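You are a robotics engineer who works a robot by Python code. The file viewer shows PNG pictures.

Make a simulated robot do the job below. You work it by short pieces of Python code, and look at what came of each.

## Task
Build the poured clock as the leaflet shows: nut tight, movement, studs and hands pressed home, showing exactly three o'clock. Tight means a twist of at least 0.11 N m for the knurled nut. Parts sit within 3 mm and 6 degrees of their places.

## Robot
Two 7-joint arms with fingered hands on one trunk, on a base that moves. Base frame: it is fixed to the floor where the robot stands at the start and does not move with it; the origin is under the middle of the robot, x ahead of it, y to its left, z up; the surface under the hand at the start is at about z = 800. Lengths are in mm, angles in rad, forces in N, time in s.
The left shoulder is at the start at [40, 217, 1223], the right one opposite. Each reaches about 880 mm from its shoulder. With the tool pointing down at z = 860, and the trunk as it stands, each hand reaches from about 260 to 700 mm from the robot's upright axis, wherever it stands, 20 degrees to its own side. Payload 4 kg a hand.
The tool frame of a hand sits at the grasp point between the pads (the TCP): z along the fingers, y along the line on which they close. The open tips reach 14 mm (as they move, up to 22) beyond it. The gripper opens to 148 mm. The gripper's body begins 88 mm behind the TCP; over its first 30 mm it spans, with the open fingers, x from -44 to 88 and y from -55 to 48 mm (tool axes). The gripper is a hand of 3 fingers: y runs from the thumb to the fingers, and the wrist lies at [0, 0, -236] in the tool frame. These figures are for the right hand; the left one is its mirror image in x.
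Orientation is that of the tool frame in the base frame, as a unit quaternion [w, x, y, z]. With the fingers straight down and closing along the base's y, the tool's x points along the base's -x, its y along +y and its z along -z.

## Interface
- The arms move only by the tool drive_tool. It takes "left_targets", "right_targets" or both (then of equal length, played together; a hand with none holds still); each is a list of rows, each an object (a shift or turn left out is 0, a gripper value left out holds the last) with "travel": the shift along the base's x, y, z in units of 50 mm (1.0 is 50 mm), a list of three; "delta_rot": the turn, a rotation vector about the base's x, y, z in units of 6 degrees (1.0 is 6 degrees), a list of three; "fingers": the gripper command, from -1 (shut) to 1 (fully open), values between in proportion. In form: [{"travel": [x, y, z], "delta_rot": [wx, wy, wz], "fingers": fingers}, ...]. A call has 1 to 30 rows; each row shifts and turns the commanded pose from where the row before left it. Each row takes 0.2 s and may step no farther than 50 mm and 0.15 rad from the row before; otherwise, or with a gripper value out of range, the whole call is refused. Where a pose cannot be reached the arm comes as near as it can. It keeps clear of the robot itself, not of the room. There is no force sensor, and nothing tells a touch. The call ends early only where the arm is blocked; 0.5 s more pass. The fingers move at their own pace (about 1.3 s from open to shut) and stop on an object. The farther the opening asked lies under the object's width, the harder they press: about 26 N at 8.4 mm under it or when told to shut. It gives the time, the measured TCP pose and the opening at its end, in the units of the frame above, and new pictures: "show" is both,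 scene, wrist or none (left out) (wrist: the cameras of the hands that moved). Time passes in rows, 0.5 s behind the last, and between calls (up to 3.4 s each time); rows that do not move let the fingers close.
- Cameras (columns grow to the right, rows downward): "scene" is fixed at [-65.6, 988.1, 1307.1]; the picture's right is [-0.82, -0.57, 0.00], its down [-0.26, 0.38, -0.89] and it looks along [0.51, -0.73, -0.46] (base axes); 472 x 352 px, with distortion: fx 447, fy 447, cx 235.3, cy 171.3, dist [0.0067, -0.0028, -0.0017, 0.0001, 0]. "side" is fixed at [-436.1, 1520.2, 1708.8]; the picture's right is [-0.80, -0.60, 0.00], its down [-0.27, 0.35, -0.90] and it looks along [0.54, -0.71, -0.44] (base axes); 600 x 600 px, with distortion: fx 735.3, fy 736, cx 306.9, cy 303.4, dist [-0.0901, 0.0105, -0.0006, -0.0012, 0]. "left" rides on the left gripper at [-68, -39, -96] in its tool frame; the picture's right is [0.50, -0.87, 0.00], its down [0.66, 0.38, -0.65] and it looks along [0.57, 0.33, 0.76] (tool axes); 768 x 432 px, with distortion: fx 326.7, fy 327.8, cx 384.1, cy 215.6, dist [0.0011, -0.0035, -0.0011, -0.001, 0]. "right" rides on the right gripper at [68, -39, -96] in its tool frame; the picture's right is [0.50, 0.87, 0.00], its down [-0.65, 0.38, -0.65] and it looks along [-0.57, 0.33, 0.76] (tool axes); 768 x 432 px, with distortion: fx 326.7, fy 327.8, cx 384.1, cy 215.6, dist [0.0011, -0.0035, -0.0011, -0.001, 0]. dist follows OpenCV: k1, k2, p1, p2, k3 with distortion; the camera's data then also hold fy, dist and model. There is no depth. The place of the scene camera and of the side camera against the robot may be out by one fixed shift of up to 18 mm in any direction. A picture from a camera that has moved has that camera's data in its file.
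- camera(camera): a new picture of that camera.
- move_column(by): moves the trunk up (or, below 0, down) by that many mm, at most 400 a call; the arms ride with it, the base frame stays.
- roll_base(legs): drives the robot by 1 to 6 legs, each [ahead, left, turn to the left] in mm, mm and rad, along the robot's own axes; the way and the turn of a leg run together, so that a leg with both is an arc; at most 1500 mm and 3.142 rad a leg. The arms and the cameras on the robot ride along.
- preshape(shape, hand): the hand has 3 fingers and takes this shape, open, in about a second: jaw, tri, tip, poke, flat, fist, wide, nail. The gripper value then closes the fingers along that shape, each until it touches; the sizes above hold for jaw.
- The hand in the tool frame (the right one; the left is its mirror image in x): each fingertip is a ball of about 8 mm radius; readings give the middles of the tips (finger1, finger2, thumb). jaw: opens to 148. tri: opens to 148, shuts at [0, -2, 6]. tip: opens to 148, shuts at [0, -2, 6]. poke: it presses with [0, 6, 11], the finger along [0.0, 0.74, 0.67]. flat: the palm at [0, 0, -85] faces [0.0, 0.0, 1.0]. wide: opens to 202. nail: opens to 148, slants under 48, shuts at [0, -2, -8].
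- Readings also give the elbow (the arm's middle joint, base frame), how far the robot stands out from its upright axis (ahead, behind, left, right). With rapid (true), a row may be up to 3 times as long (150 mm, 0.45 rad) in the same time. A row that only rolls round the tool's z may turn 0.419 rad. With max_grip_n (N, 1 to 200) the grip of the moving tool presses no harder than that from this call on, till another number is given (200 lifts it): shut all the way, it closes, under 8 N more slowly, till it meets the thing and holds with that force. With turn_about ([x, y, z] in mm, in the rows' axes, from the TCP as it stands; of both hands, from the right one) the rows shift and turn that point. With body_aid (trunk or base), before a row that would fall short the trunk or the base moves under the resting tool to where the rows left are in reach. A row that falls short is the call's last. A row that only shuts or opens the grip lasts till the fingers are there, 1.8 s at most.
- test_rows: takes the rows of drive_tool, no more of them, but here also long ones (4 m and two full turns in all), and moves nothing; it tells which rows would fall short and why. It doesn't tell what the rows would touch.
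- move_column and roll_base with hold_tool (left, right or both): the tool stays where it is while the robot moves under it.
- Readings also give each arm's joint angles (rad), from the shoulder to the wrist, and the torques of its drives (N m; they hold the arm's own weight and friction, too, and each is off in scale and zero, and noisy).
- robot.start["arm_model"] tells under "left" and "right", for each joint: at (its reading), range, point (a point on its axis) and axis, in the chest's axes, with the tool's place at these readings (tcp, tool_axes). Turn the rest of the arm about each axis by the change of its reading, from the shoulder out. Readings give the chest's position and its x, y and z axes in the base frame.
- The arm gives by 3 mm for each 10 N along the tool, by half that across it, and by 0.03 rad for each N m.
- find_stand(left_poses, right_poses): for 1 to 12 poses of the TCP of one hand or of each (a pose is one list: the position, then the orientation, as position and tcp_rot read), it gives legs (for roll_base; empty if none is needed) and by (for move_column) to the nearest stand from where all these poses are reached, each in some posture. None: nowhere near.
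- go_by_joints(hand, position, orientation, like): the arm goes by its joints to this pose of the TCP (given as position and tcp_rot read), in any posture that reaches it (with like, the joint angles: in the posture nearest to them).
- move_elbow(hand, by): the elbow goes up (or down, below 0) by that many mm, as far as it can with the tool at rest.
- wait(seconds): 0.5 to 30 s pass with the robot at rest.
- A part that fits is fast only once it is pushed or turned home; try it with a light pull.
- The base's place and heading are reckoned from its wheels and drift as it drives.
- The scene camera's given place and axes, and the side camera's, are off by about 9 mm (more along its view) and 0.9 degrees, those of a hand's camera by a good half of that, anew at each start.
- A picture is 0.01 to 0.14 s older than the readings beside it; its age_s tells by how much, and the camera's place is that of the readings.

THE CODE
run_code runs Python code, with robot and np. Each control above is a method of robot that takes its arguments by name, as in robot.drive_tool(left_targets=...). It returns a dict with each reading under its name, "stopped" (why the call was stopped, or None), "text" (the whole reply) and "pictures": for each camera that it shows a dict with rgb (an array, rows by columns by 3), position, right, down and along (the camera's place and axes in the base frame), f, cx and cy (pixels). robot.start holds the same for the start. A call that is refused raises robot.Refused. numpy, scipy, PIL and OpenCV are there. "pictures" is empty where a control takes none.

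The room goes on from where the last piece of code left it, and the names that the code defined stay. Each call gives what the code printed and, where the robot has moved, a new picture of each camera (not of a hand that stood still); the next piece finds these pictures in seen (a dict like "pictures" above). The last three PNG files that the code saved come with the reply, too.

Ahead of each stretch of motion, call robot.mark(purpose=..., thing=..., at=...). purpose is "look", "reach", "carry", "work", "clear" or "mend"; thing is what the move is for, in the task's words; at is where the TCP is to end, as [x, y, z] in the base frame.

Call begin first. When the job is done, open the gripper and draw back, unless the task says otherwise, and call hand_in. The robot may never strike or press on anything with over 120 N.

Request:
begin()

```text
The code runs in /workdir/runs/start0.
t: 0.0
left_position: [359.5, 275.7, 1133.7]
left_tcp_rot: [-0.001, 0.0, 1.0, -0.001]
left_opening: 147.9
left_shape: jaw
left_fingertips: [[-70.7, 41.7, 5.6], [71.5, 41.4, 6.5], [-0.4, -81.0, 5.8]]
left_joint angles: [1.799, 1.028, -1.302, 2.204, -2.08, 2.374, -1.213]
left_joint torques: [12.02, -1.9, 5.98, -1.55, 0.05, -0.11, -0.04]
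left_elbow: [246.7, 514.8, 1279.6]
right_position: [373.5, -84.0, 1228.7]
right_tcp_rot: [-0.001, 0.002, 1.0, -0.001]
right_opening: 147.9
right_shape: jaw
right_fingertips: [[72.0, 40.8, 6.3], [-71.1, 40.7, 5.3], [0.9, -82.2, 6.5]]
right_joint angles: [2.81, 0.197, -2.442, 1.897, -0.777, 1.34, 2.011]
right_joint torques: [10.05, 0.25, 2.76, -5.44, 0.06, -0.04, 0.29]
right_elbow: [181.2, -268.2, 1558.0]
trunk travel left (down, up): [-394.0, 112.0]
robot x, y, heading: [-3.3, -3.3, 0.0]
stands out: [456.0, 276.0, 585.0, 336.0]
chest position: [4.2, 1.5, 1223.2]
chest axes: [[1.0, 0.0, -0.0035], [0.0, 1.0, -0.0012], [0.0035, 0.0012, 1.0]]
at 0 s; pictures: scene, right, left, side
```

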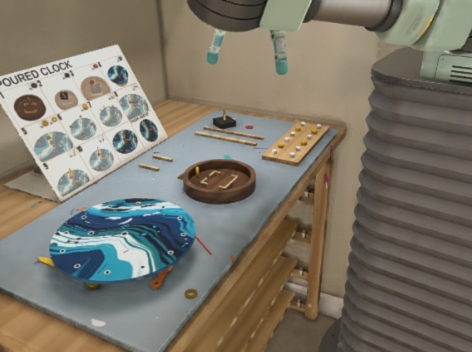

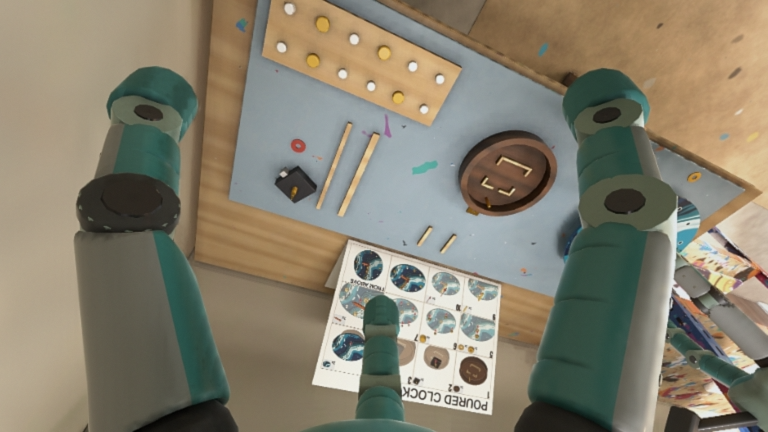

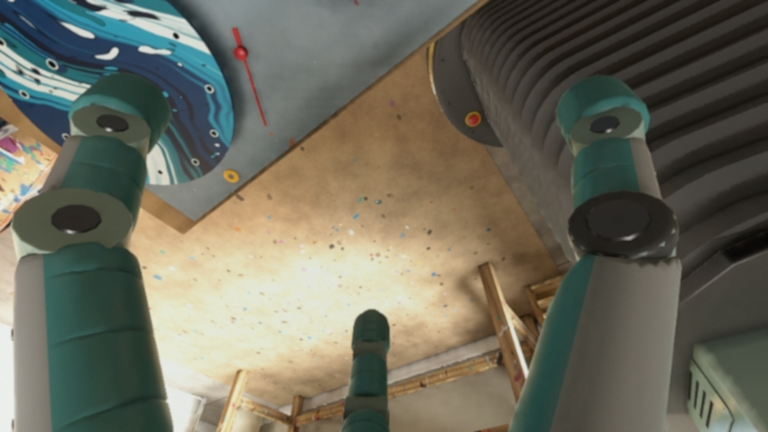

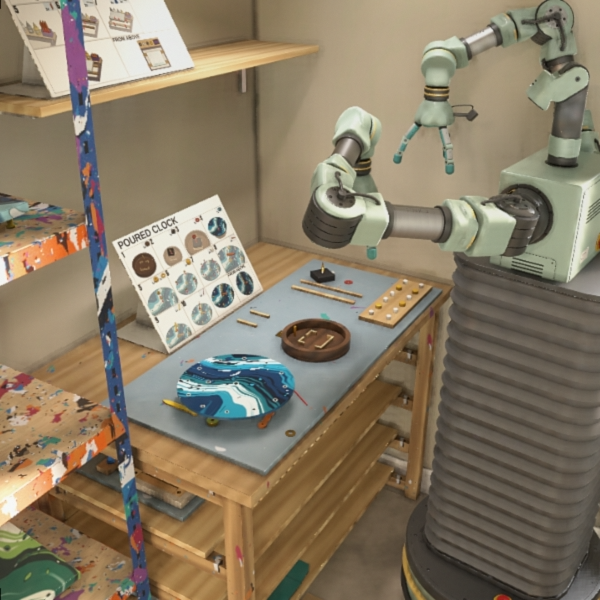

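```python
from PIL import Image
import cv2, json
st=robot.start
print(st.keys())
P=st['pictures']
for k,v in P.items():
    print(k,{a:(np.round(b,3).tolist() if not isinstance(b,str) else b) for a,b in v.items() if a!='rgb'}, v['rgb'].shape)
print(st['arm_model'])
def crop(img,box,s=4,name='c.png',rot=0):
    im=Image.fromarray(img).crop(box)
    im=im.resize((int(im.width*s),int(im.height*s)),Image.LANCZOS)
    if rot: im=im.rotate(rot,expand=True)
    im.save(name)
crop(P['right']['rgb'],(300,230,520,425),5,'a.png',180)
crop(P['scene']['rgb'],(0,35,180,210),6,'b.png')
crop(P['side']['rgb'],(105,185,275,360),6,'c.png')
```

```text
dict_keys(['stopped', 'text', 't', 'left_position', 'left_tcp_rot', 'left_opening', 'left_shape', 'left_fingertips', 'left_joint angles', 'left_joint torques', 'left_elbow', 'right_position', 'right_tcp_rot', 'right_opening', 'right_shape', 'right_fingertips', 'right_joint angles', 'right_joint torques', 'right_elbow', 'trunk travel left (down, up)', 'robot x, y, heading', 'stands out', 'chest position', 'chest axes', 'pictures', 'arm_model'])
scene {'position': [-65.6, 988.1, 1307.1], 'right': [-0.823, -0.568, 0.0], 'down': [-0.259, 0.375, -0.89], 'along': [0.506, -0.732, -0.456], 'f': 447.0, 'cx': 235.3, 'cy': 171.3, 'fy': 447.0, 'dist': [0.007, -0.003, -0.002, 0.0, 0.0], 'model': 'radial', 'age_s': 0.05} (352, 472, 3)
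right {'position': [306.7, -122.1, 1325.1], 'right': [-0.5, 0.866, -0.002], 'down': [0.656, 0.38, 0.652], 'along': [0.566, 0.325, -0.758], 'f': 326.7, 'cx': 384.1, 'cy': 215.6, 'fy': 327.8, 'dist': [0.001, -0.004, -0.001, -0.001, 0.0], 'model': 'radial', 'age_s': 0.038} (432, 768, 3)
left {'position': [425.2, 236.9, 1228.1], 'right': [-0.5, -0.866, 0.001], 'down': [-0.654, 0.379, 0.654], 'along': [-0.567, 0.327, -0.756], 'f': 326.7, 'cx': 384.1, 'cy': 215.6, 'fy': 327.8, 'dist': [0.001, -0.004, -0.001, -0.001, 0.0], 'model': 'radial', 'age_s': 0.028} (432, 768, 3)
side {'position': [-436.1, 1520.2, 1708.8], 'right': [-0.797, -0.604, 0.0], 'down': [-0.268, 0.353, -0.897], 'along': [0.542, -0.714, -0.443], 'f': 735.3, 'cx': 306.9, 'cy': 303.4, 'fy': 736.0, 'dist': [-0.09, 0.01, -0.001, -0.001, 0.0], 'model': 'radial', 'age_s': 0.04} (600, 600, 3)
{'left': {'at': [1.79943, 1.02852, -1.30271, 2.2047, -2.08078, 2.37295, -1.21231], 'range': [[-1.15192, 2.96706], [-0.40143, 2.56563], [-2.56563, 2.56563], [0.03491, 2.51327], [-2.86234, 2.86234], [-2.86234, 2.86234], [-3.00197, 3.00197]], 'point': [[35.8, 144.9, 1.1], [35.8, 215.1, 1.2], [90.8, 308.9, 14.3], [241.5, 512.9, 58.4], [293.7, 444.0, 95.0], [350.5, 272.4, 149.6], [350.9, 272.4, 94.6]], 'axis': [[0.0, -1.0, -0.0012], [-0.2301, -0.0012, 0.9732], [-0.5022, -0.8564, -0.1198], [0.4426, -0.1356, -0.8864], [-0.301, 0.9087, -0.2893], [0.3007, 0.8102, 0.5031], [-0.0058, -0.0014, 1.0]], 'slides': [False, False, False, False, False, False, False], 'tcp': [351.9, 272.7, -86.1], 'tool_axes': [[-1.0, -0.0003, -0.0058], [-0.0003, 1.0, 0.0014], [0.0058, 0.0014, -1.0]]}, 'right': {'at': [2.80946, 0.1974, -2.44206, 1.897, -0.77754, 1.34006, 2.01132], 'range': [[-1.15192, 2.96706], [-0.40143, 2.56563], [-2.56563, 2.56563], [0.03491, 2.51327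], [-2.86234, 2.86234], [-2.86234, 2.86234], [-3.00197, 3.00197]], 'point': [[35.8, -147.9, 0.8], [35.8, -218.0, 0.7], [70.4, -239.6, 102.4], [174.4, -271.1, 335.8], [246.1, -211.8, 323.9], [363.9, -86.9, 245.1], [364.2, -86.8, 190.1]], 'axis': [[0.0, -1.0, -0.0012], [0.9465, 0.0004, -0.3228], [0.3165, -0.1973, 0.9279], [-0.561, 0.7498, 0.3508], [0.6232, 0.6614, -0.4172], [-0.3655, 0.7842, -0.5015], [0.006, 0.0011, -1.0]], 'slides': [False, False, False, False, False, False, False], 'tcp': [365.3, -86.6, 9.4], 'tool_axes': [[-1.0, 0.001, -0.006], [0.001, 1.0, 0.0011], [0.006, 0.0011, -1.0]]}}
at 0 s; pictures: a.png, b.png, c.png
```

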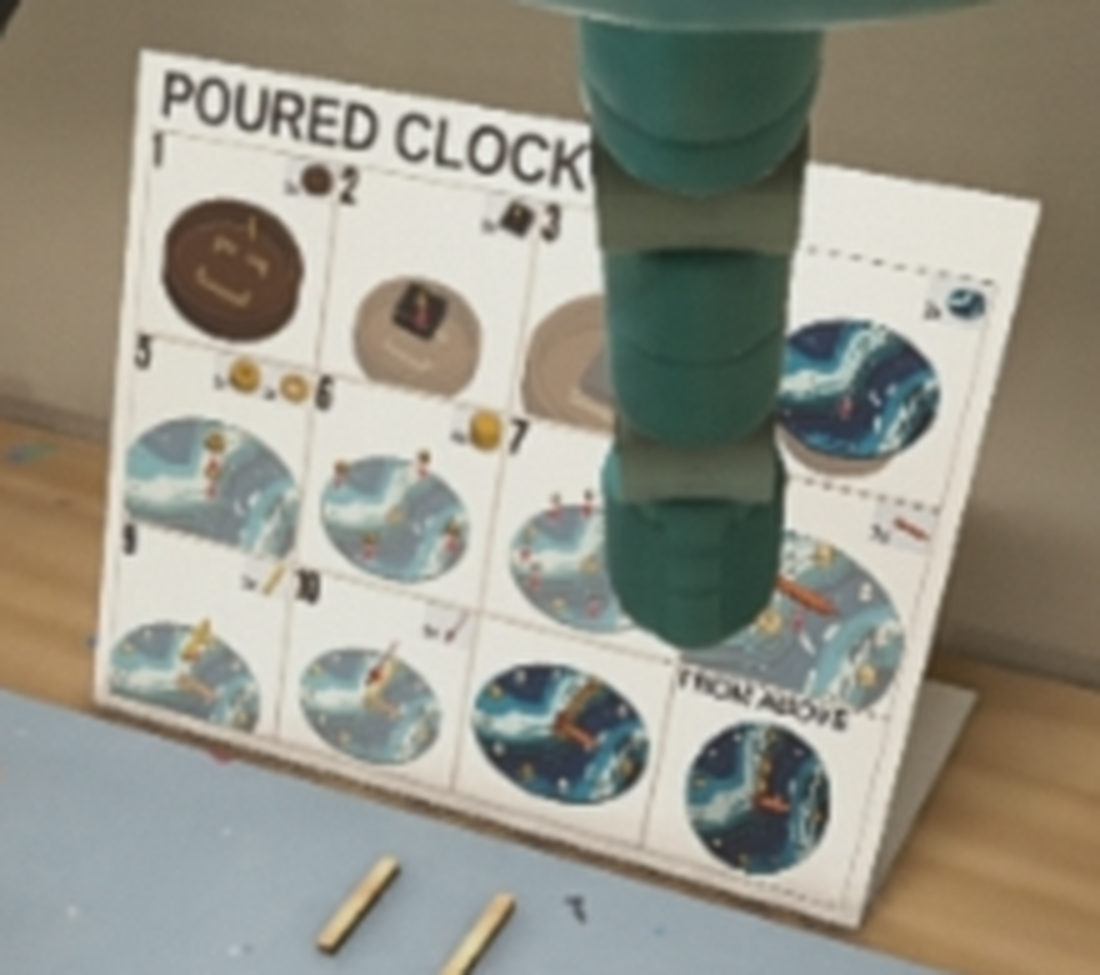

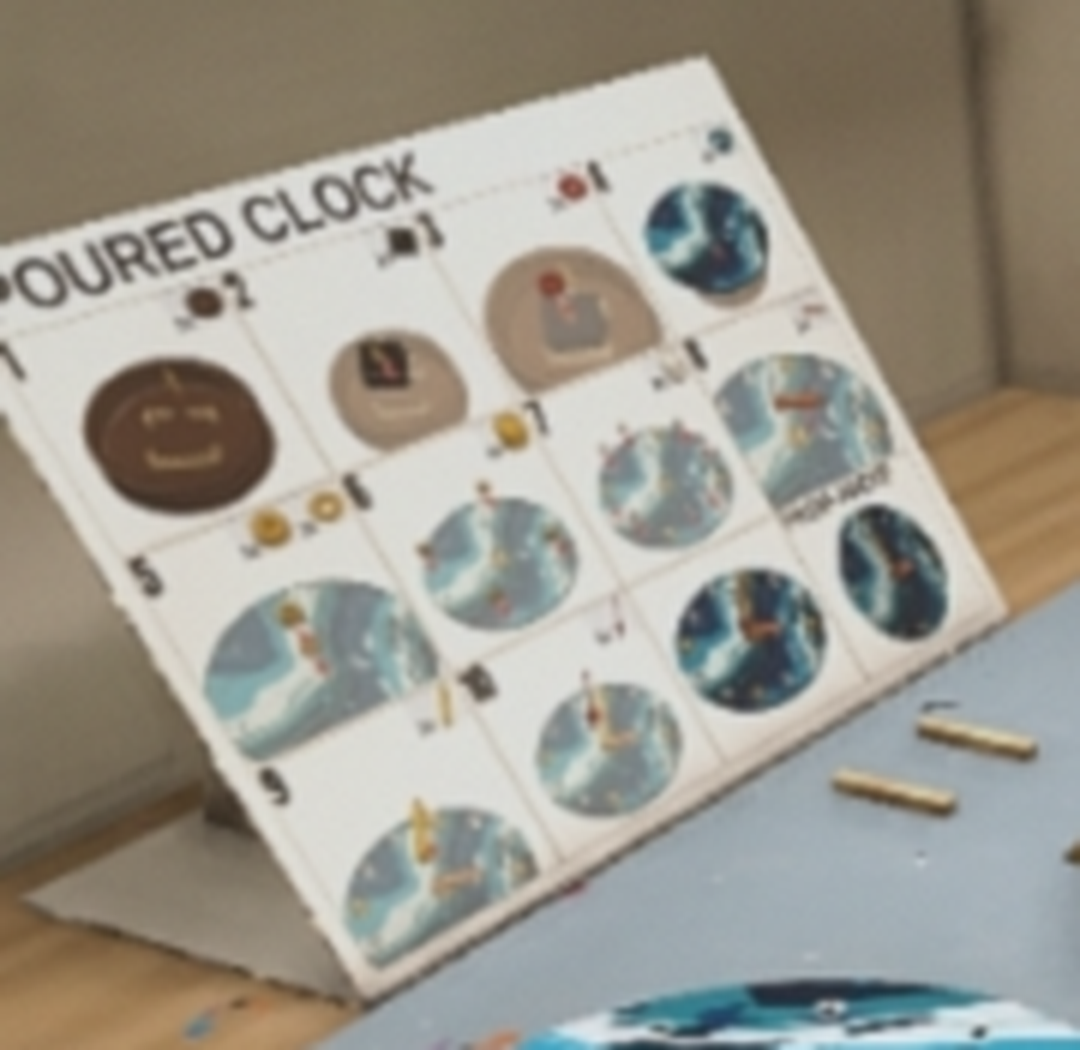

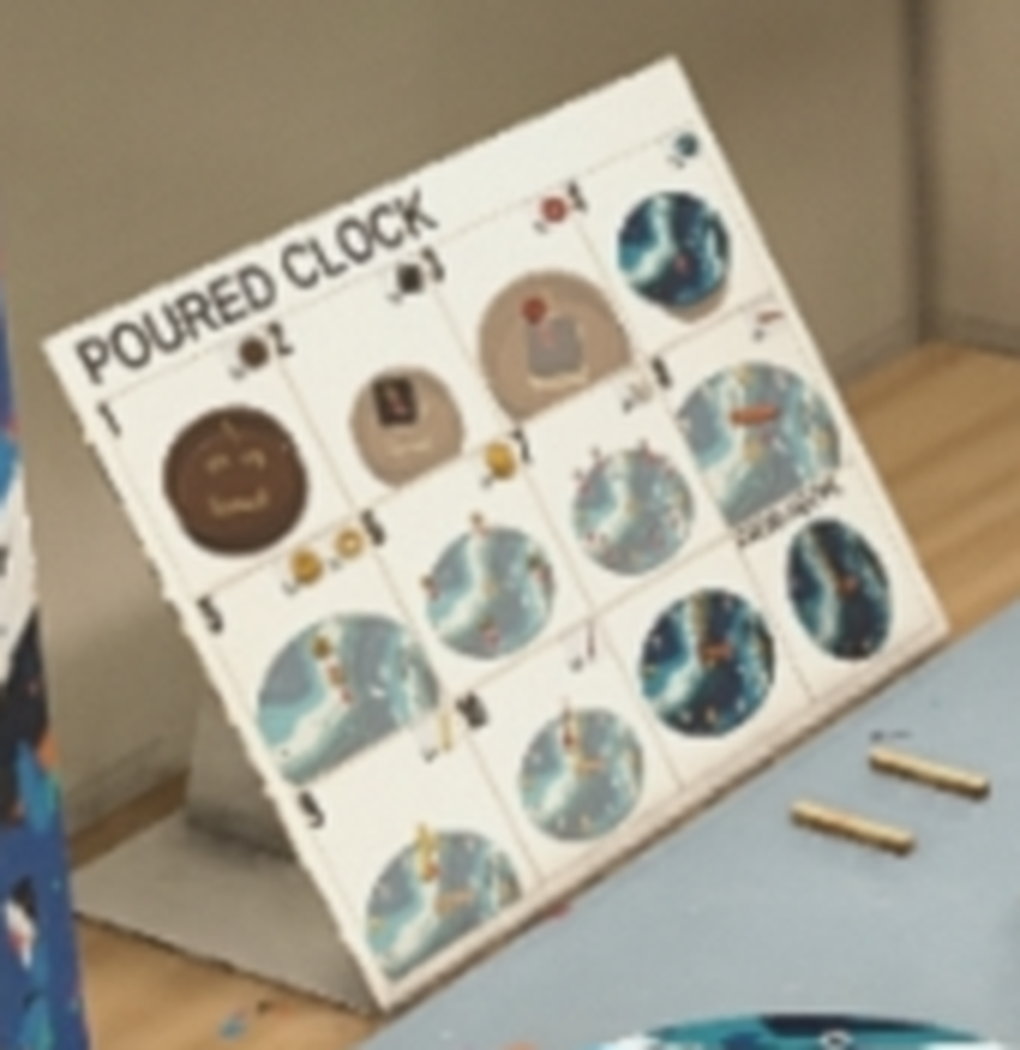

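```python
crop(P['right']['rgb'],(230,0,580,270),4,'a.png',180)
crop(P['scene']['rgb'],(20,95,350,335),4,'b.png')
crop(P['side']['rgb'],(140,250,450,470),4.5,'c.png')
```

```text
at 0 s; pictures: a.png, b.png, c.png
```

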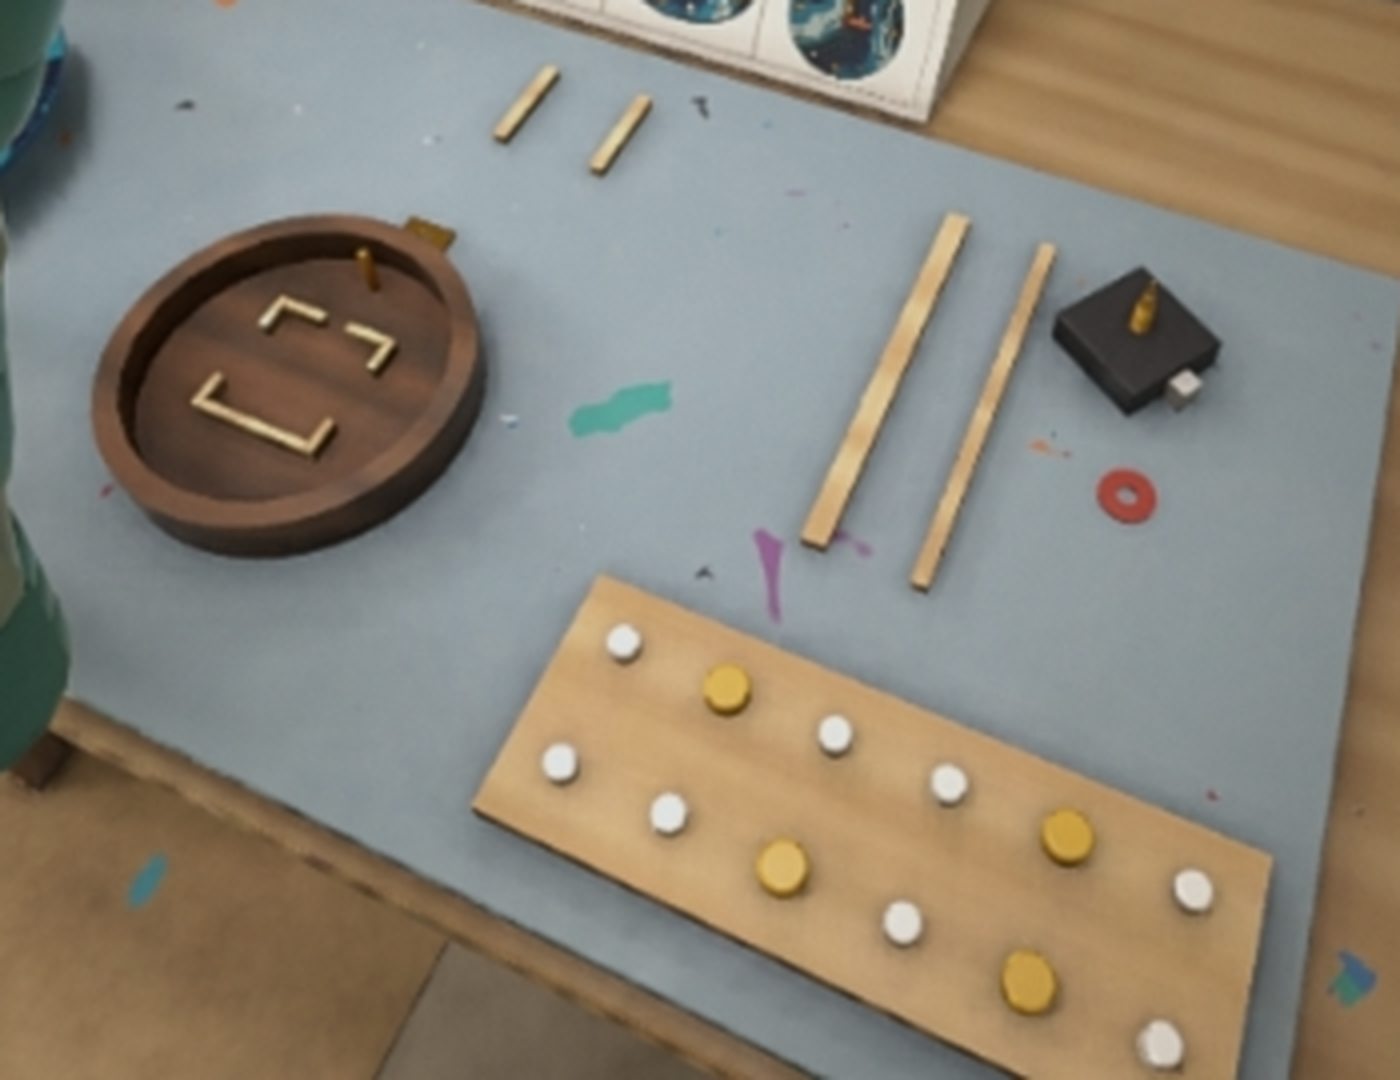

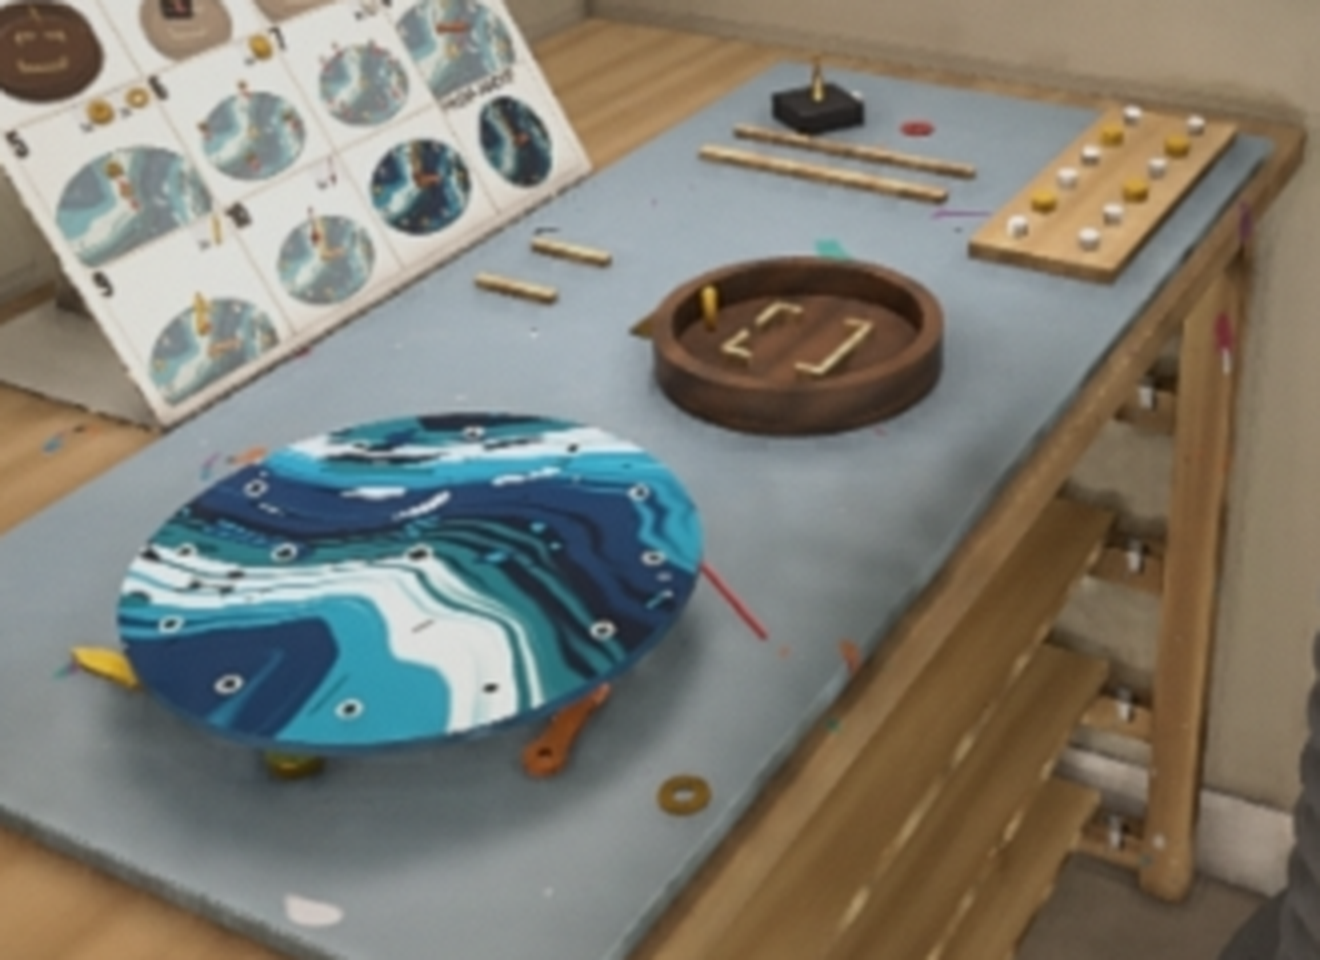

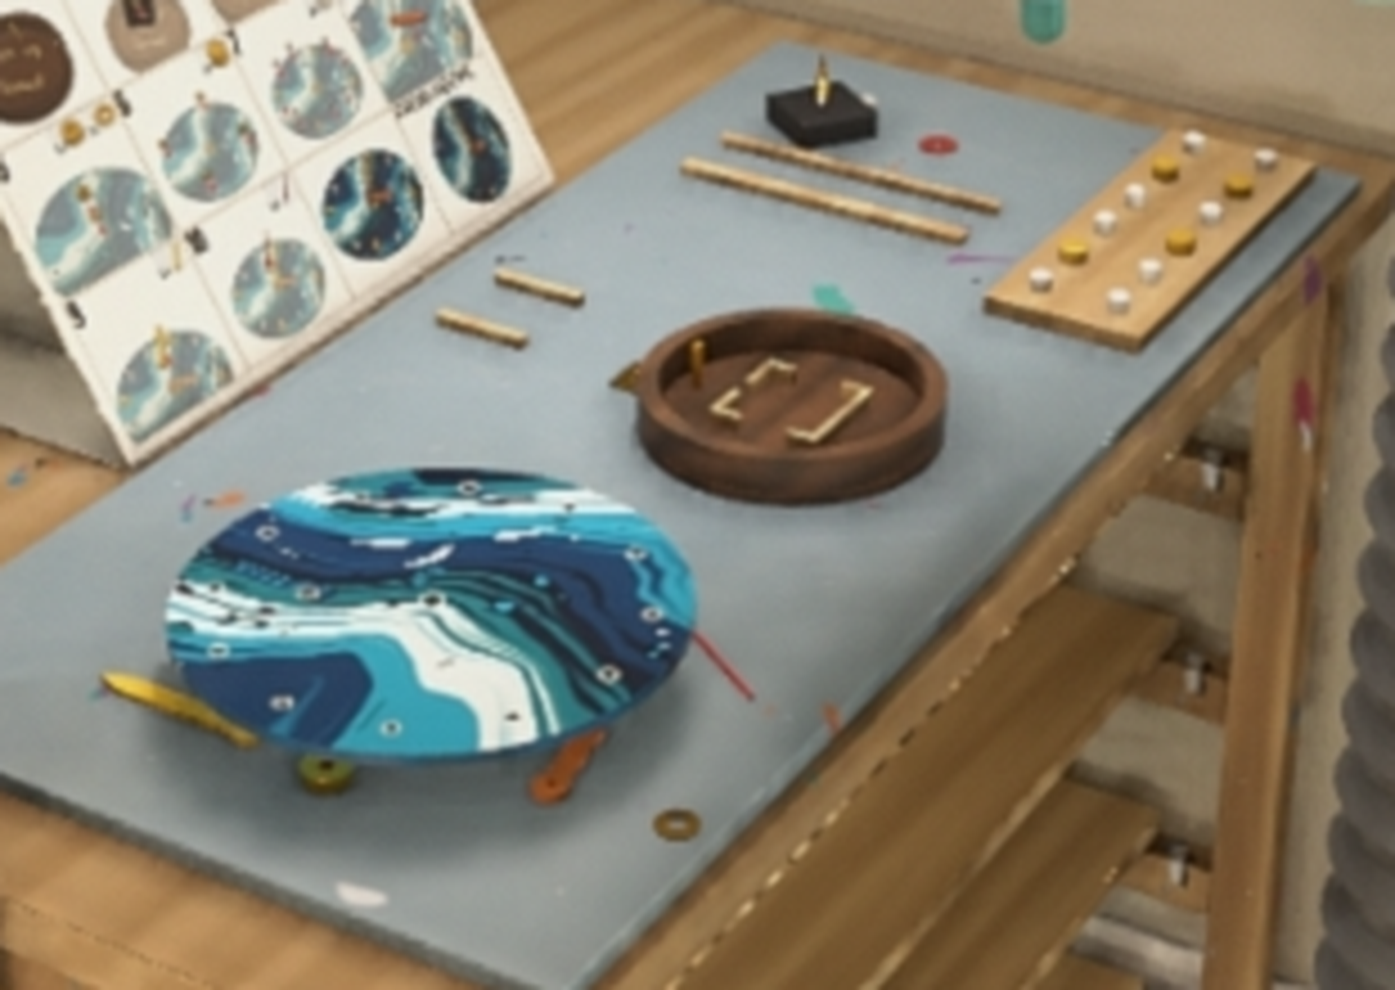

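```python
from scipy.spatial.transform import Rotation as Rot
def K(c): return np.array([[c['f'],0,c['cx']],[0,c['fy'],c['cy']],[0,0,1.]])
def Rm(c):
    R=np.array([c['right'],c['down'],c['along']],float)
    u,s,vt=np.linalg.svd(R); return u@vt
def proj(c,X):
    X=np.atleast_2d(np.array(X,float))
    Y=(X-np.array(c['position']))@Rm(c).T
    p,_=cv2.projectPoints(Y,np.zeros(3),np.zeros(3),K(c),np.array(c['dist'],float))
    return p.reshape(-1,2)
def ray(c,uv):
    p=cv2.undistortPoints(np.array(uv,float).reshape(-1,1,2),K(c),np.array(c['dist'],float)).reshape(-1,2)
    d=np.c_[p,np.ones(len(p))]@Rm(c)
    return d/np.linalg.norm(d,axis=1,keepdims=True)
def onz(c,uv,z):
    d=ray(c,uv);o=np.array(c['position'],float)
    r=o+d*((z-o[2])/d[:,2])[:,None]
    return r[0] if np.ndim(uv)==1 else r
def tri(obs):
    A=np.zeros((3,3));b=np.zeros(3)
    L=[]
    for c,uv in obs:
        d=ray(c,uv)[0];o=np.array(c['position'],float);M=np.eye(3)-np.outer(d,d);A+=M;b+=M@o;L.append((M,o))
    X=np.linalg.solve(A,b)
    return X,[round(float(np.linalg.norm(M@(X-o))),1) for M,o in L]
def avg(cam,n=8):
    ims=[]
    for i in range(n):
        r=robot.camera(camera=cam); c=r['pictures'][cam]; ims.append(c['rgb'].astype(float))
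    c=dict(c); c['rgb']=np.clip(np.mean(ims,0),0,255).astype(np.uint8); c['f32']=np.mean(ims,0)
    return c
def ortho(c,x0,x1,y0,y1,z,s=2.0,name=None,grid=20,marks=[]):
    # up = +x, left = +y
    H=int((x1-x0)*s);W=int((y1-y0)*s)
    xs=x1-(np.arange(H)+.5)/s; ys=y1-(np.arange(W)+.5)/s
    X,Y=np.meshgrid(xs,ys,indexing='ij')
    Pn=np.c_[X.ravel(),Y.ravel(),np.full(X.size,z)]
    Yc=(Pn-np.array(c['position']))@Rm(c).T
    x=Yc[:,0]/Yc[:,2];y=Yc[:,1]/Yc[:,2];k1,k2,p1,p2,k3=c['dist'];r2=x*x+y*y
    rad=1+k1*r2+k2*r2**2+k3*r2**3
    u=c['f']*(x*rad+2*p1*x*y+p2*(r2+2*x*x))+c['cx'];v=c['fy']*(y*rad+p1*(r2+2*y*y)+2*p2*x*y)+c['cy']
    bad=(Yc[:,2]<1)|(r2>4)
    u[bad]=-10;v[bad]=-10
    im=cv2.remap(c['rgb'],u.reshape(H,W).astype(np.float32),v.reshape(H,W).astype(np.float32),cv2.INTER_CUBIC)
    im=np.ascontiguousarray(im)
    if grid:
        for xx in np.arange(np.ceil(x0/grid)*grid,x1,grid):
            r=int((x1-xx)*s); cv2.line(im,(0,r),(8,r),(255,255,0),1); cv2.putText(im,str(int(xx)),(10,r+4),0,0.4,(255,255,0),1)
            for yy in np.arange(np.ceil(y0/grid)*grid,y1,grid):
                q=int((y1-yy)*s); cv2.drawMarker(im,(q,r),(255,255,0),cv2.MARKER_CROSS,4,1)
        for yy in np.arange(np.ceil(y0/grid)*grid,y1,grid):
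            q=int((y1-yy)*s); cv2.line(im,(q,0),(q,8),(255,255,0),1); cv2.putText(im,str(int(yy)),(q-12,20),0,0.4,(255,255,0),1)
    for m in marks:
        cv2.drawMarker(im,(int((y1-m[1])*s),int((x1-m[0])*s)),(255,0,255),cv2.MARKER_CROSS,12,1)
    if name: Image.fromarray(im).save(name)
    return im
def gcrop(c,box,s=4,name='c.png',step=10,marks=[]):
    img=c['rgb'] if isinstance(c,dict) else c
    im=Image.fromarray(img).crop(box)
    im=np.array(im.resize((int(im.width*s),int(im.height*s)),Image.BICUBIC))
    if step:
      for u in range(int(np.ceil(box[0]/step)*step),box[2],step):
        q=int((u-box[0]+.5)*s); cv2.line(im,(q,0),(q,6),(255,255,0),1); cv2.putText(im,str(u),(q-12,18),0,0.4,(255,255,0),1)
        for v in range(int(np.ceil(box[1]/step)*step),box[3],step):
            r=int((v-box[1]+.5)*s); cv2.circle(im,(q,r),1,(255,255,0),-1)
      for v in range(int(np.ceil(box[1]/step)*step),box[3],step):
        r=int((v-box[1]+.5)*s); cv2.line(im,(0,r),(6,r),(255,255,0),1); cv2.putText(im,str(v),(8,r+4),0,0.4,(255,255,0),1)
    for m in marks:
        cv2.drawMarker(im,(int((m[0]-box[0]+.5)*s),int((m[1]-box[1]+.5)*s)),(255,0,255),cv2.MARKER_CROSS,10,1)
    if name: Image.fromarray(im).save(name)
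    return im
import time
t0=time.time()
S0={k:avg(k,8) for k in ['scene','side','left','right']}
print(time.time()-t0)
ortho(S0['right'],230,720,-450,300,800,2,'a.png',50)
ortho(S0['scene'],230,720,-450,560,800,1.5,'b.png',50)
ortho(S0['side'],230,720,-450,560,800,1.5,'c.png',50)
```

```text
30.534260034561157
at 0 s; pictures: a.png, b.png, c.png
```

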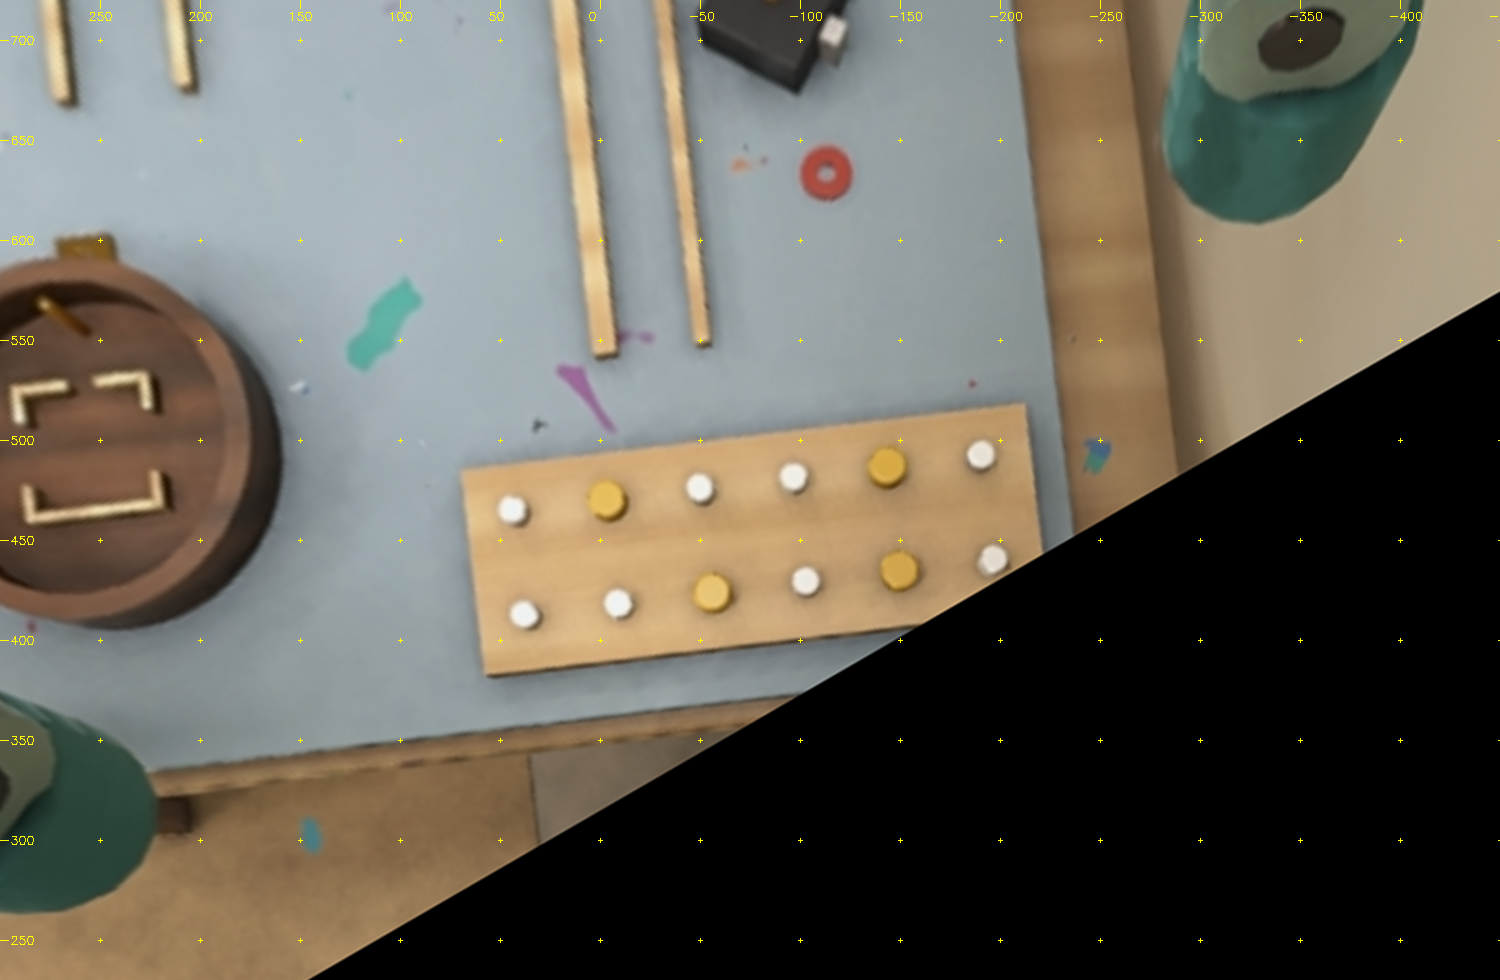

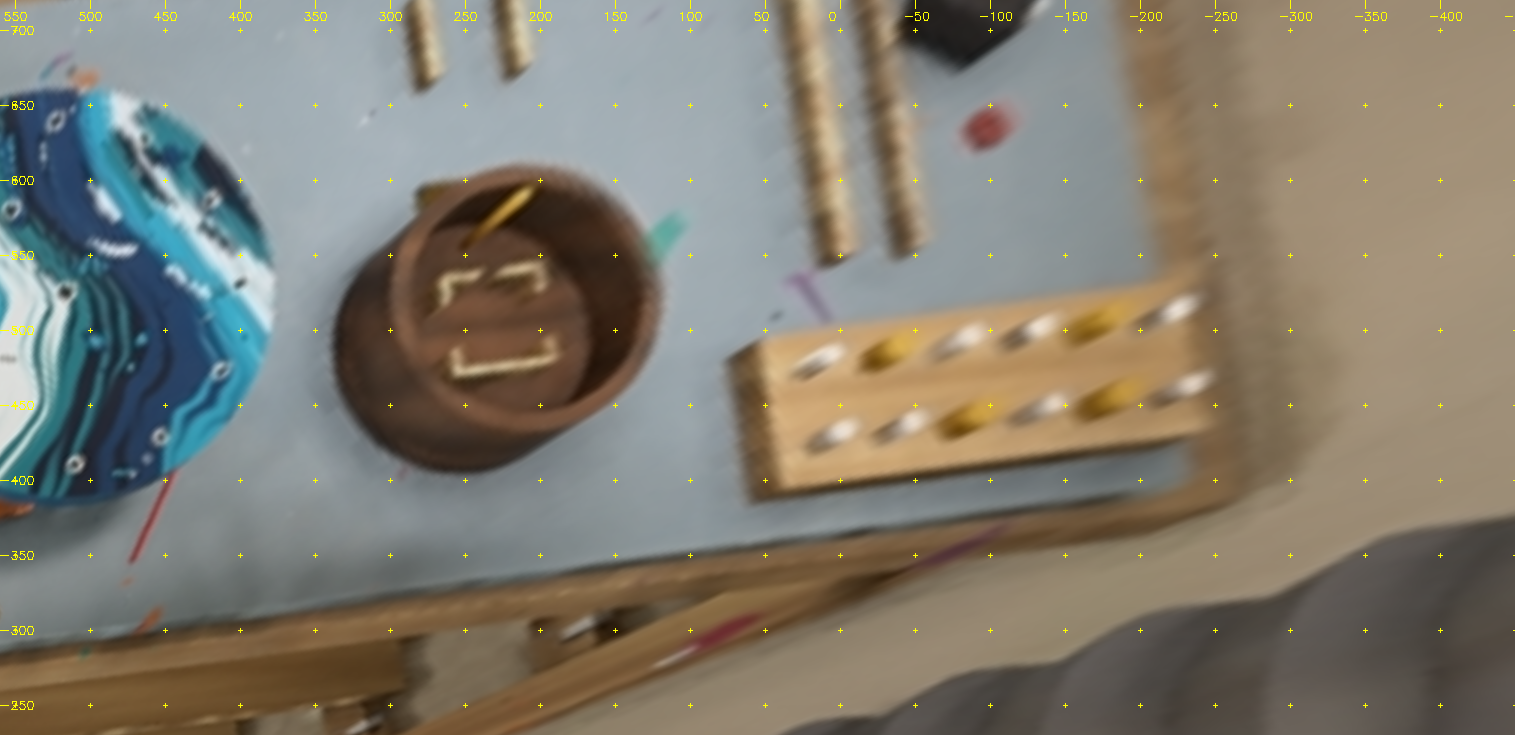

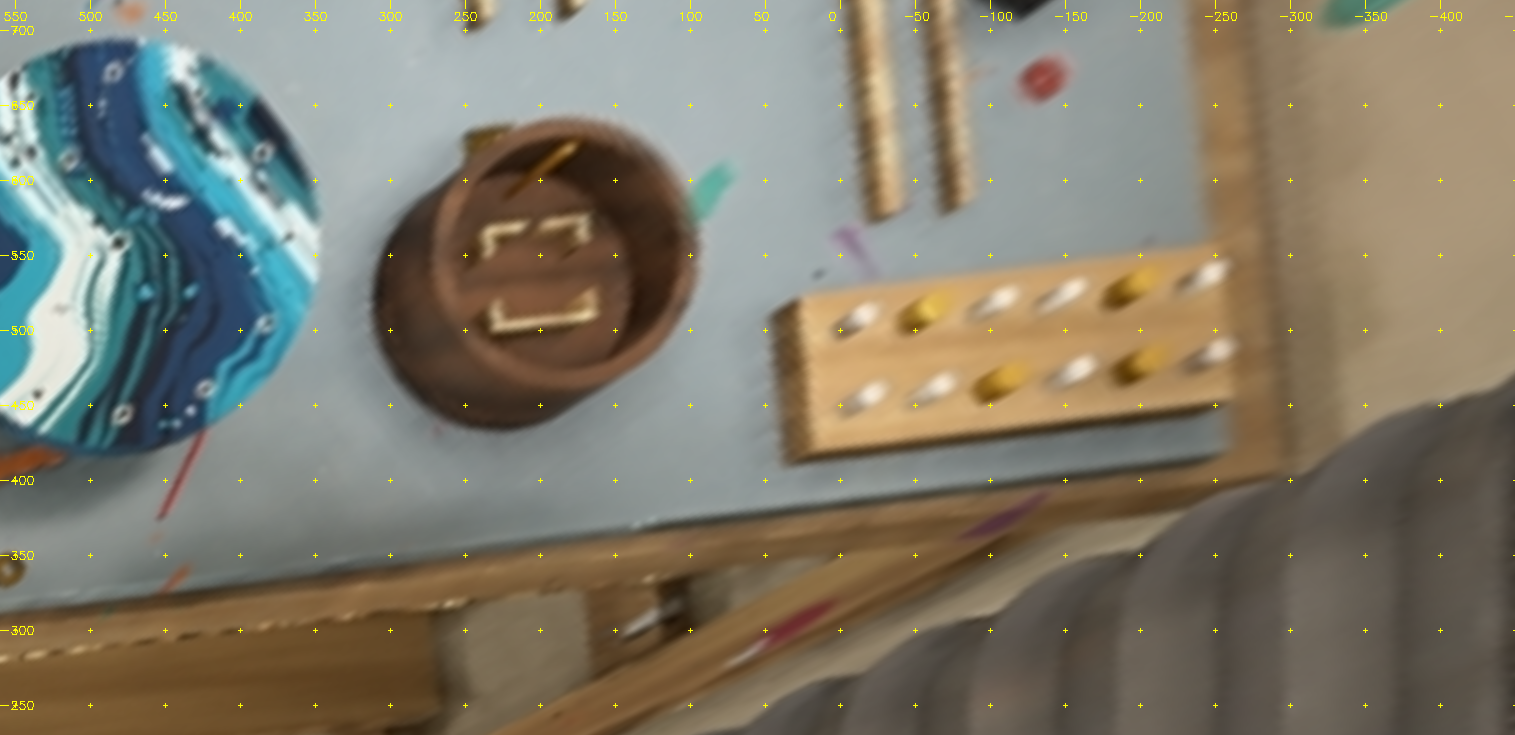

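```python
ortho(S0['right'],300,950,-300,750,800,1.4,'a.png',50)
ortho(S0['scene'],230,800,250,850,800,2,'b.png',50)
ortho(S0['left'],230,800,250,850,800,2,'c.png',50)
```

```text
at 0 s; pictures: a.png, b.png, c.png
```

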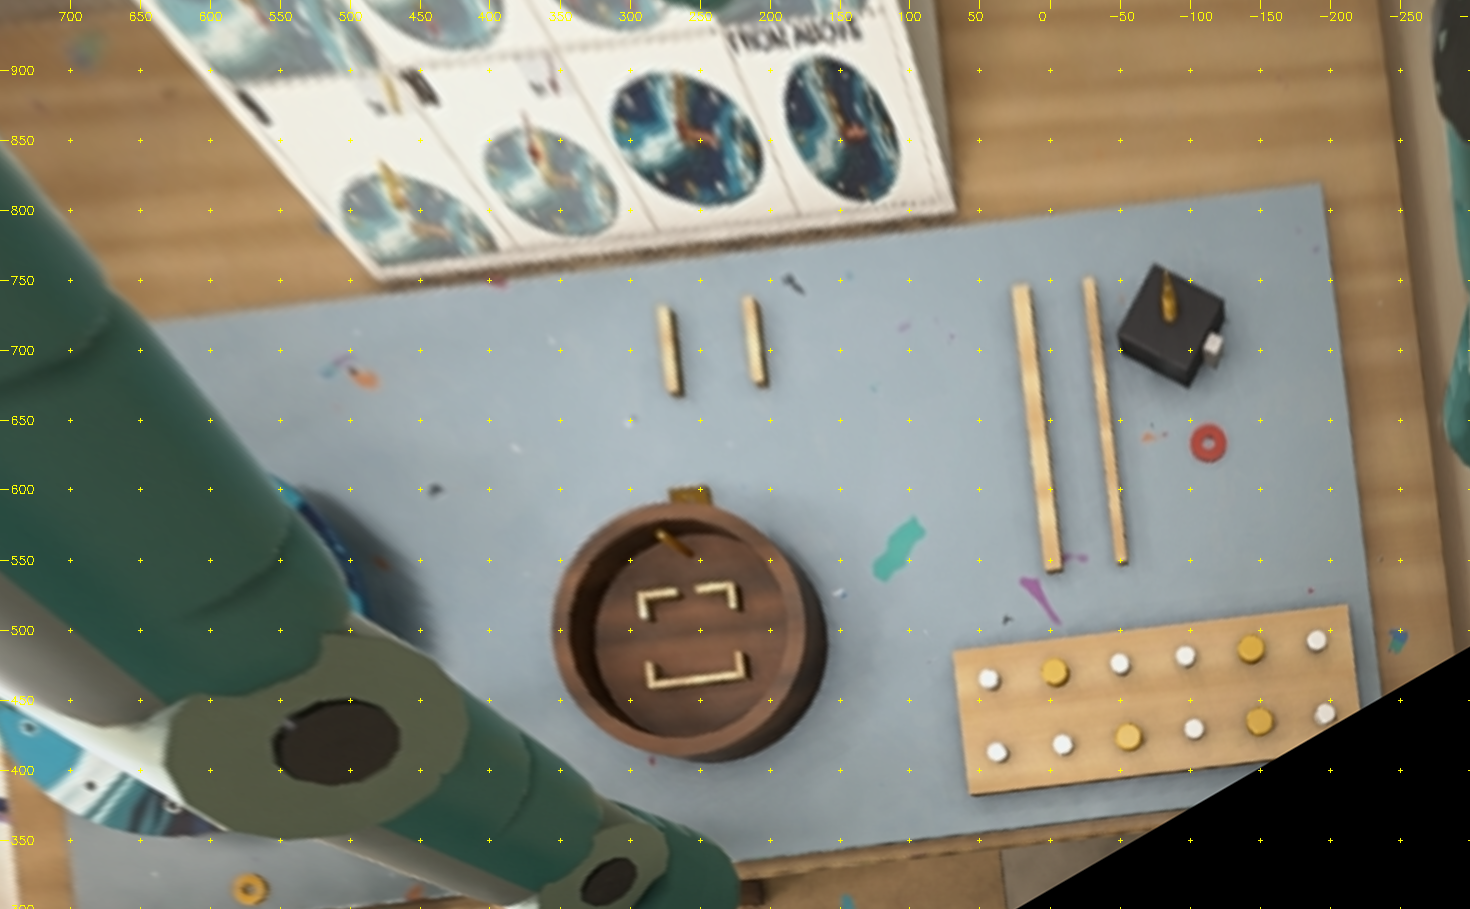

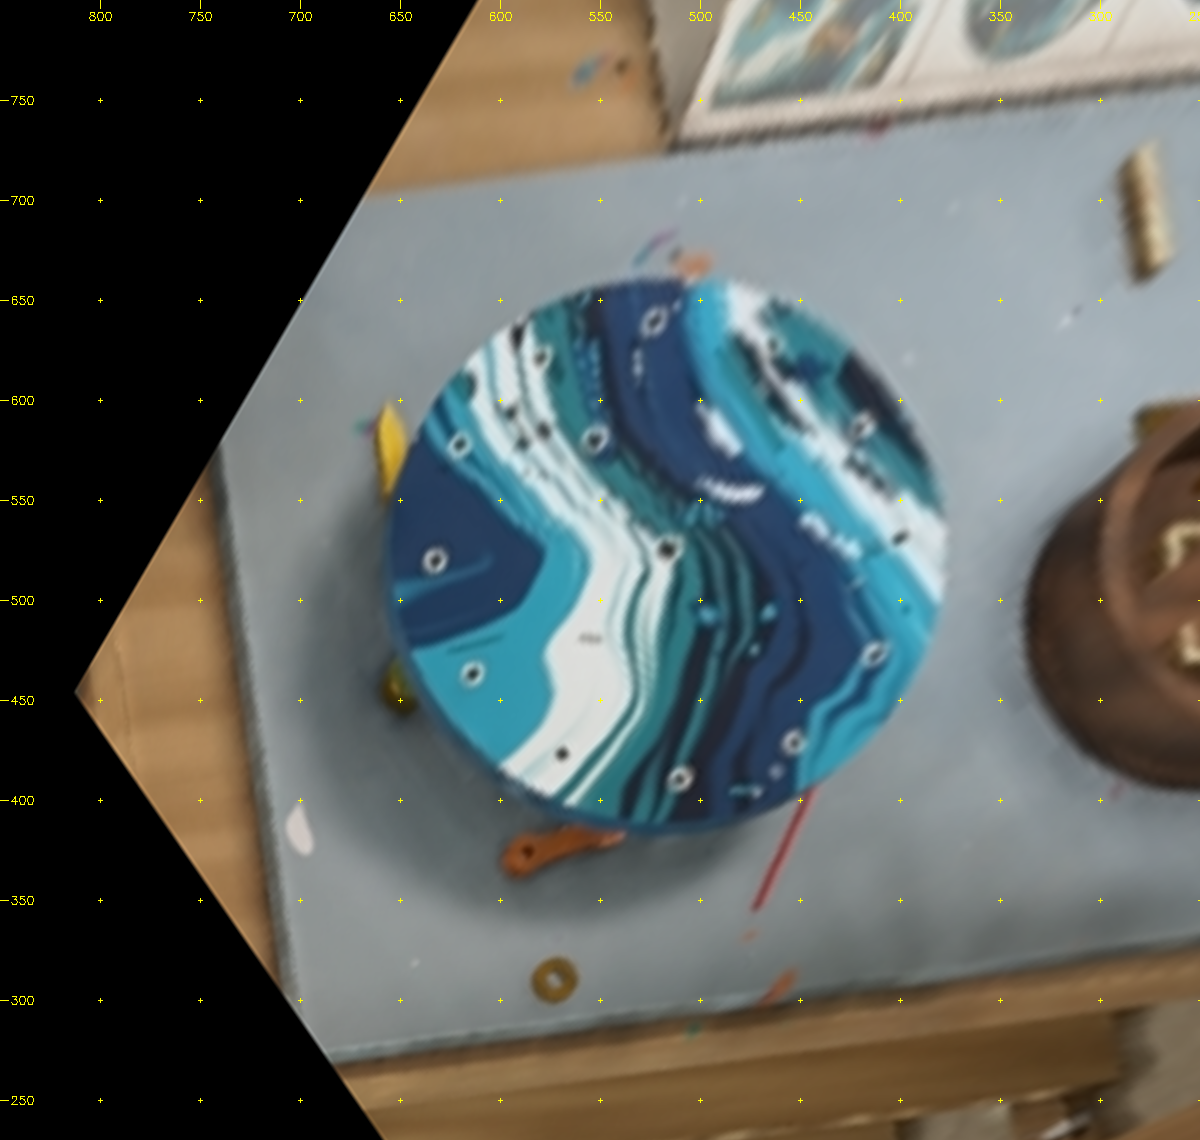

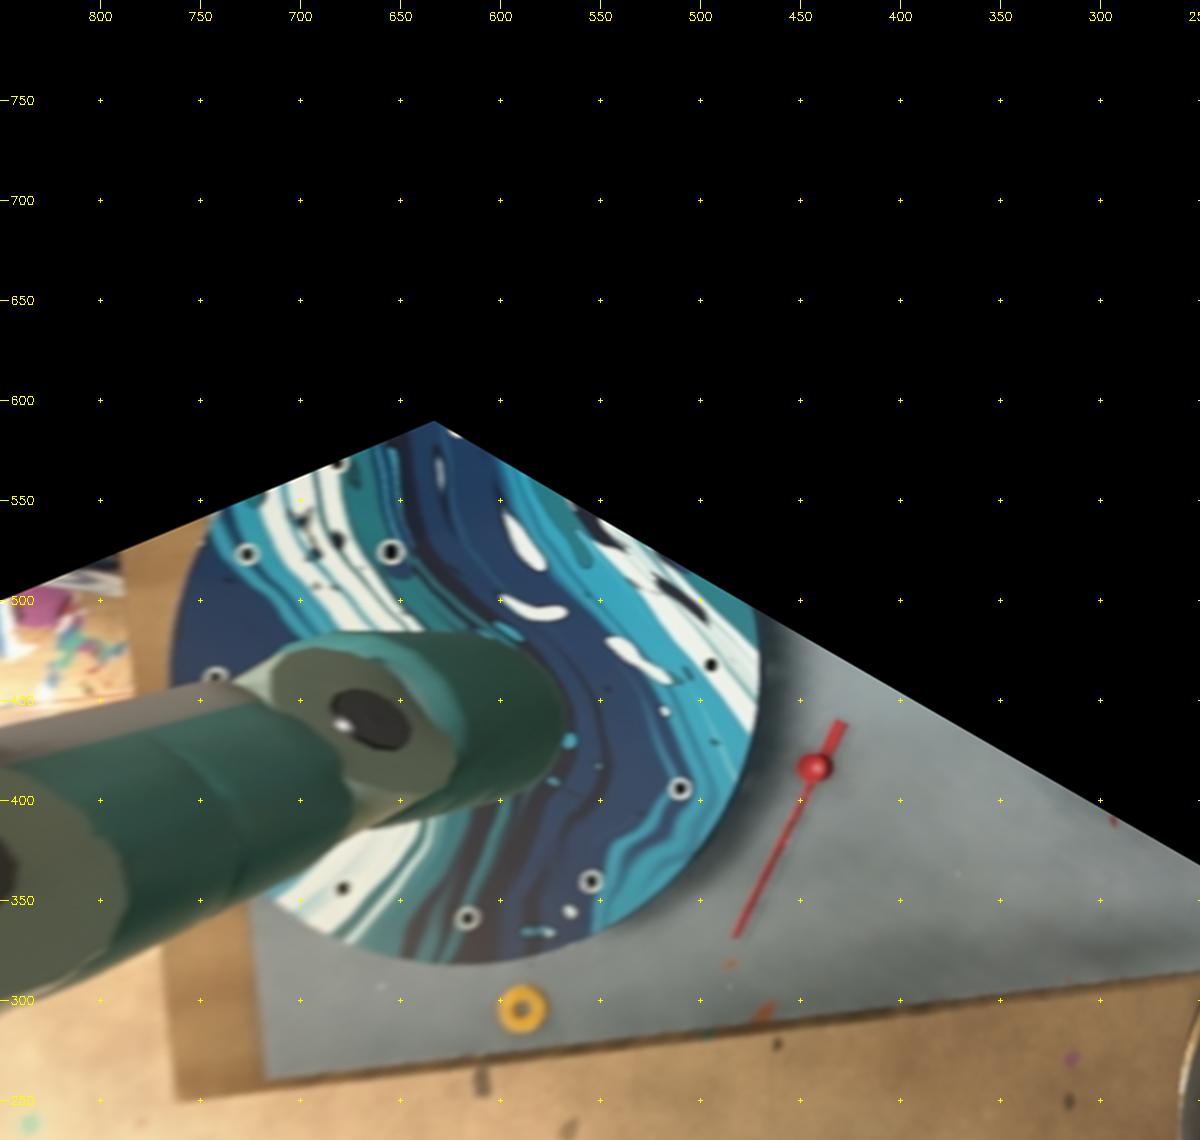

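```python
im=gcrop(S0['side'],(0,0,600,600),2.2,'a.png',50)
im=gcrop(S0['scene'],(0,0,472,352),3,'b.png',50)
im=gcrop(S0['left'],(0,0,768,432),2,'c.png',50)
r=robot.camera(camera='left'); print(r.keys()); print(r['text']); print({a:b for a,b in r['pictures']['left'].items() if a!='rgb'})
```

```text
dict_keys(['stopped', 'text', 'taken', 'pictures'])
taken
{'position': array([ 425.2,  236.9, 1228.1]), 'right': array([-5.003e-01, -8.659e-01,  8.000e-04]), 'down': array([-0.6543,  0.3787,  0.6545]), 'along': array([-0.5669,  0.3269, -0.756 ]), 'f': 326.7, 'cx': 384.1, 'cy': 215.6, 'fy': 327.8, 'dist': array([ 0.0011, -0.0035, -0.0011, -0.001 ,  0.    ]), 'model': 'radial', 'age_s': 0.028}
at 0 s; pictures: a.png, b.png, c.png
```

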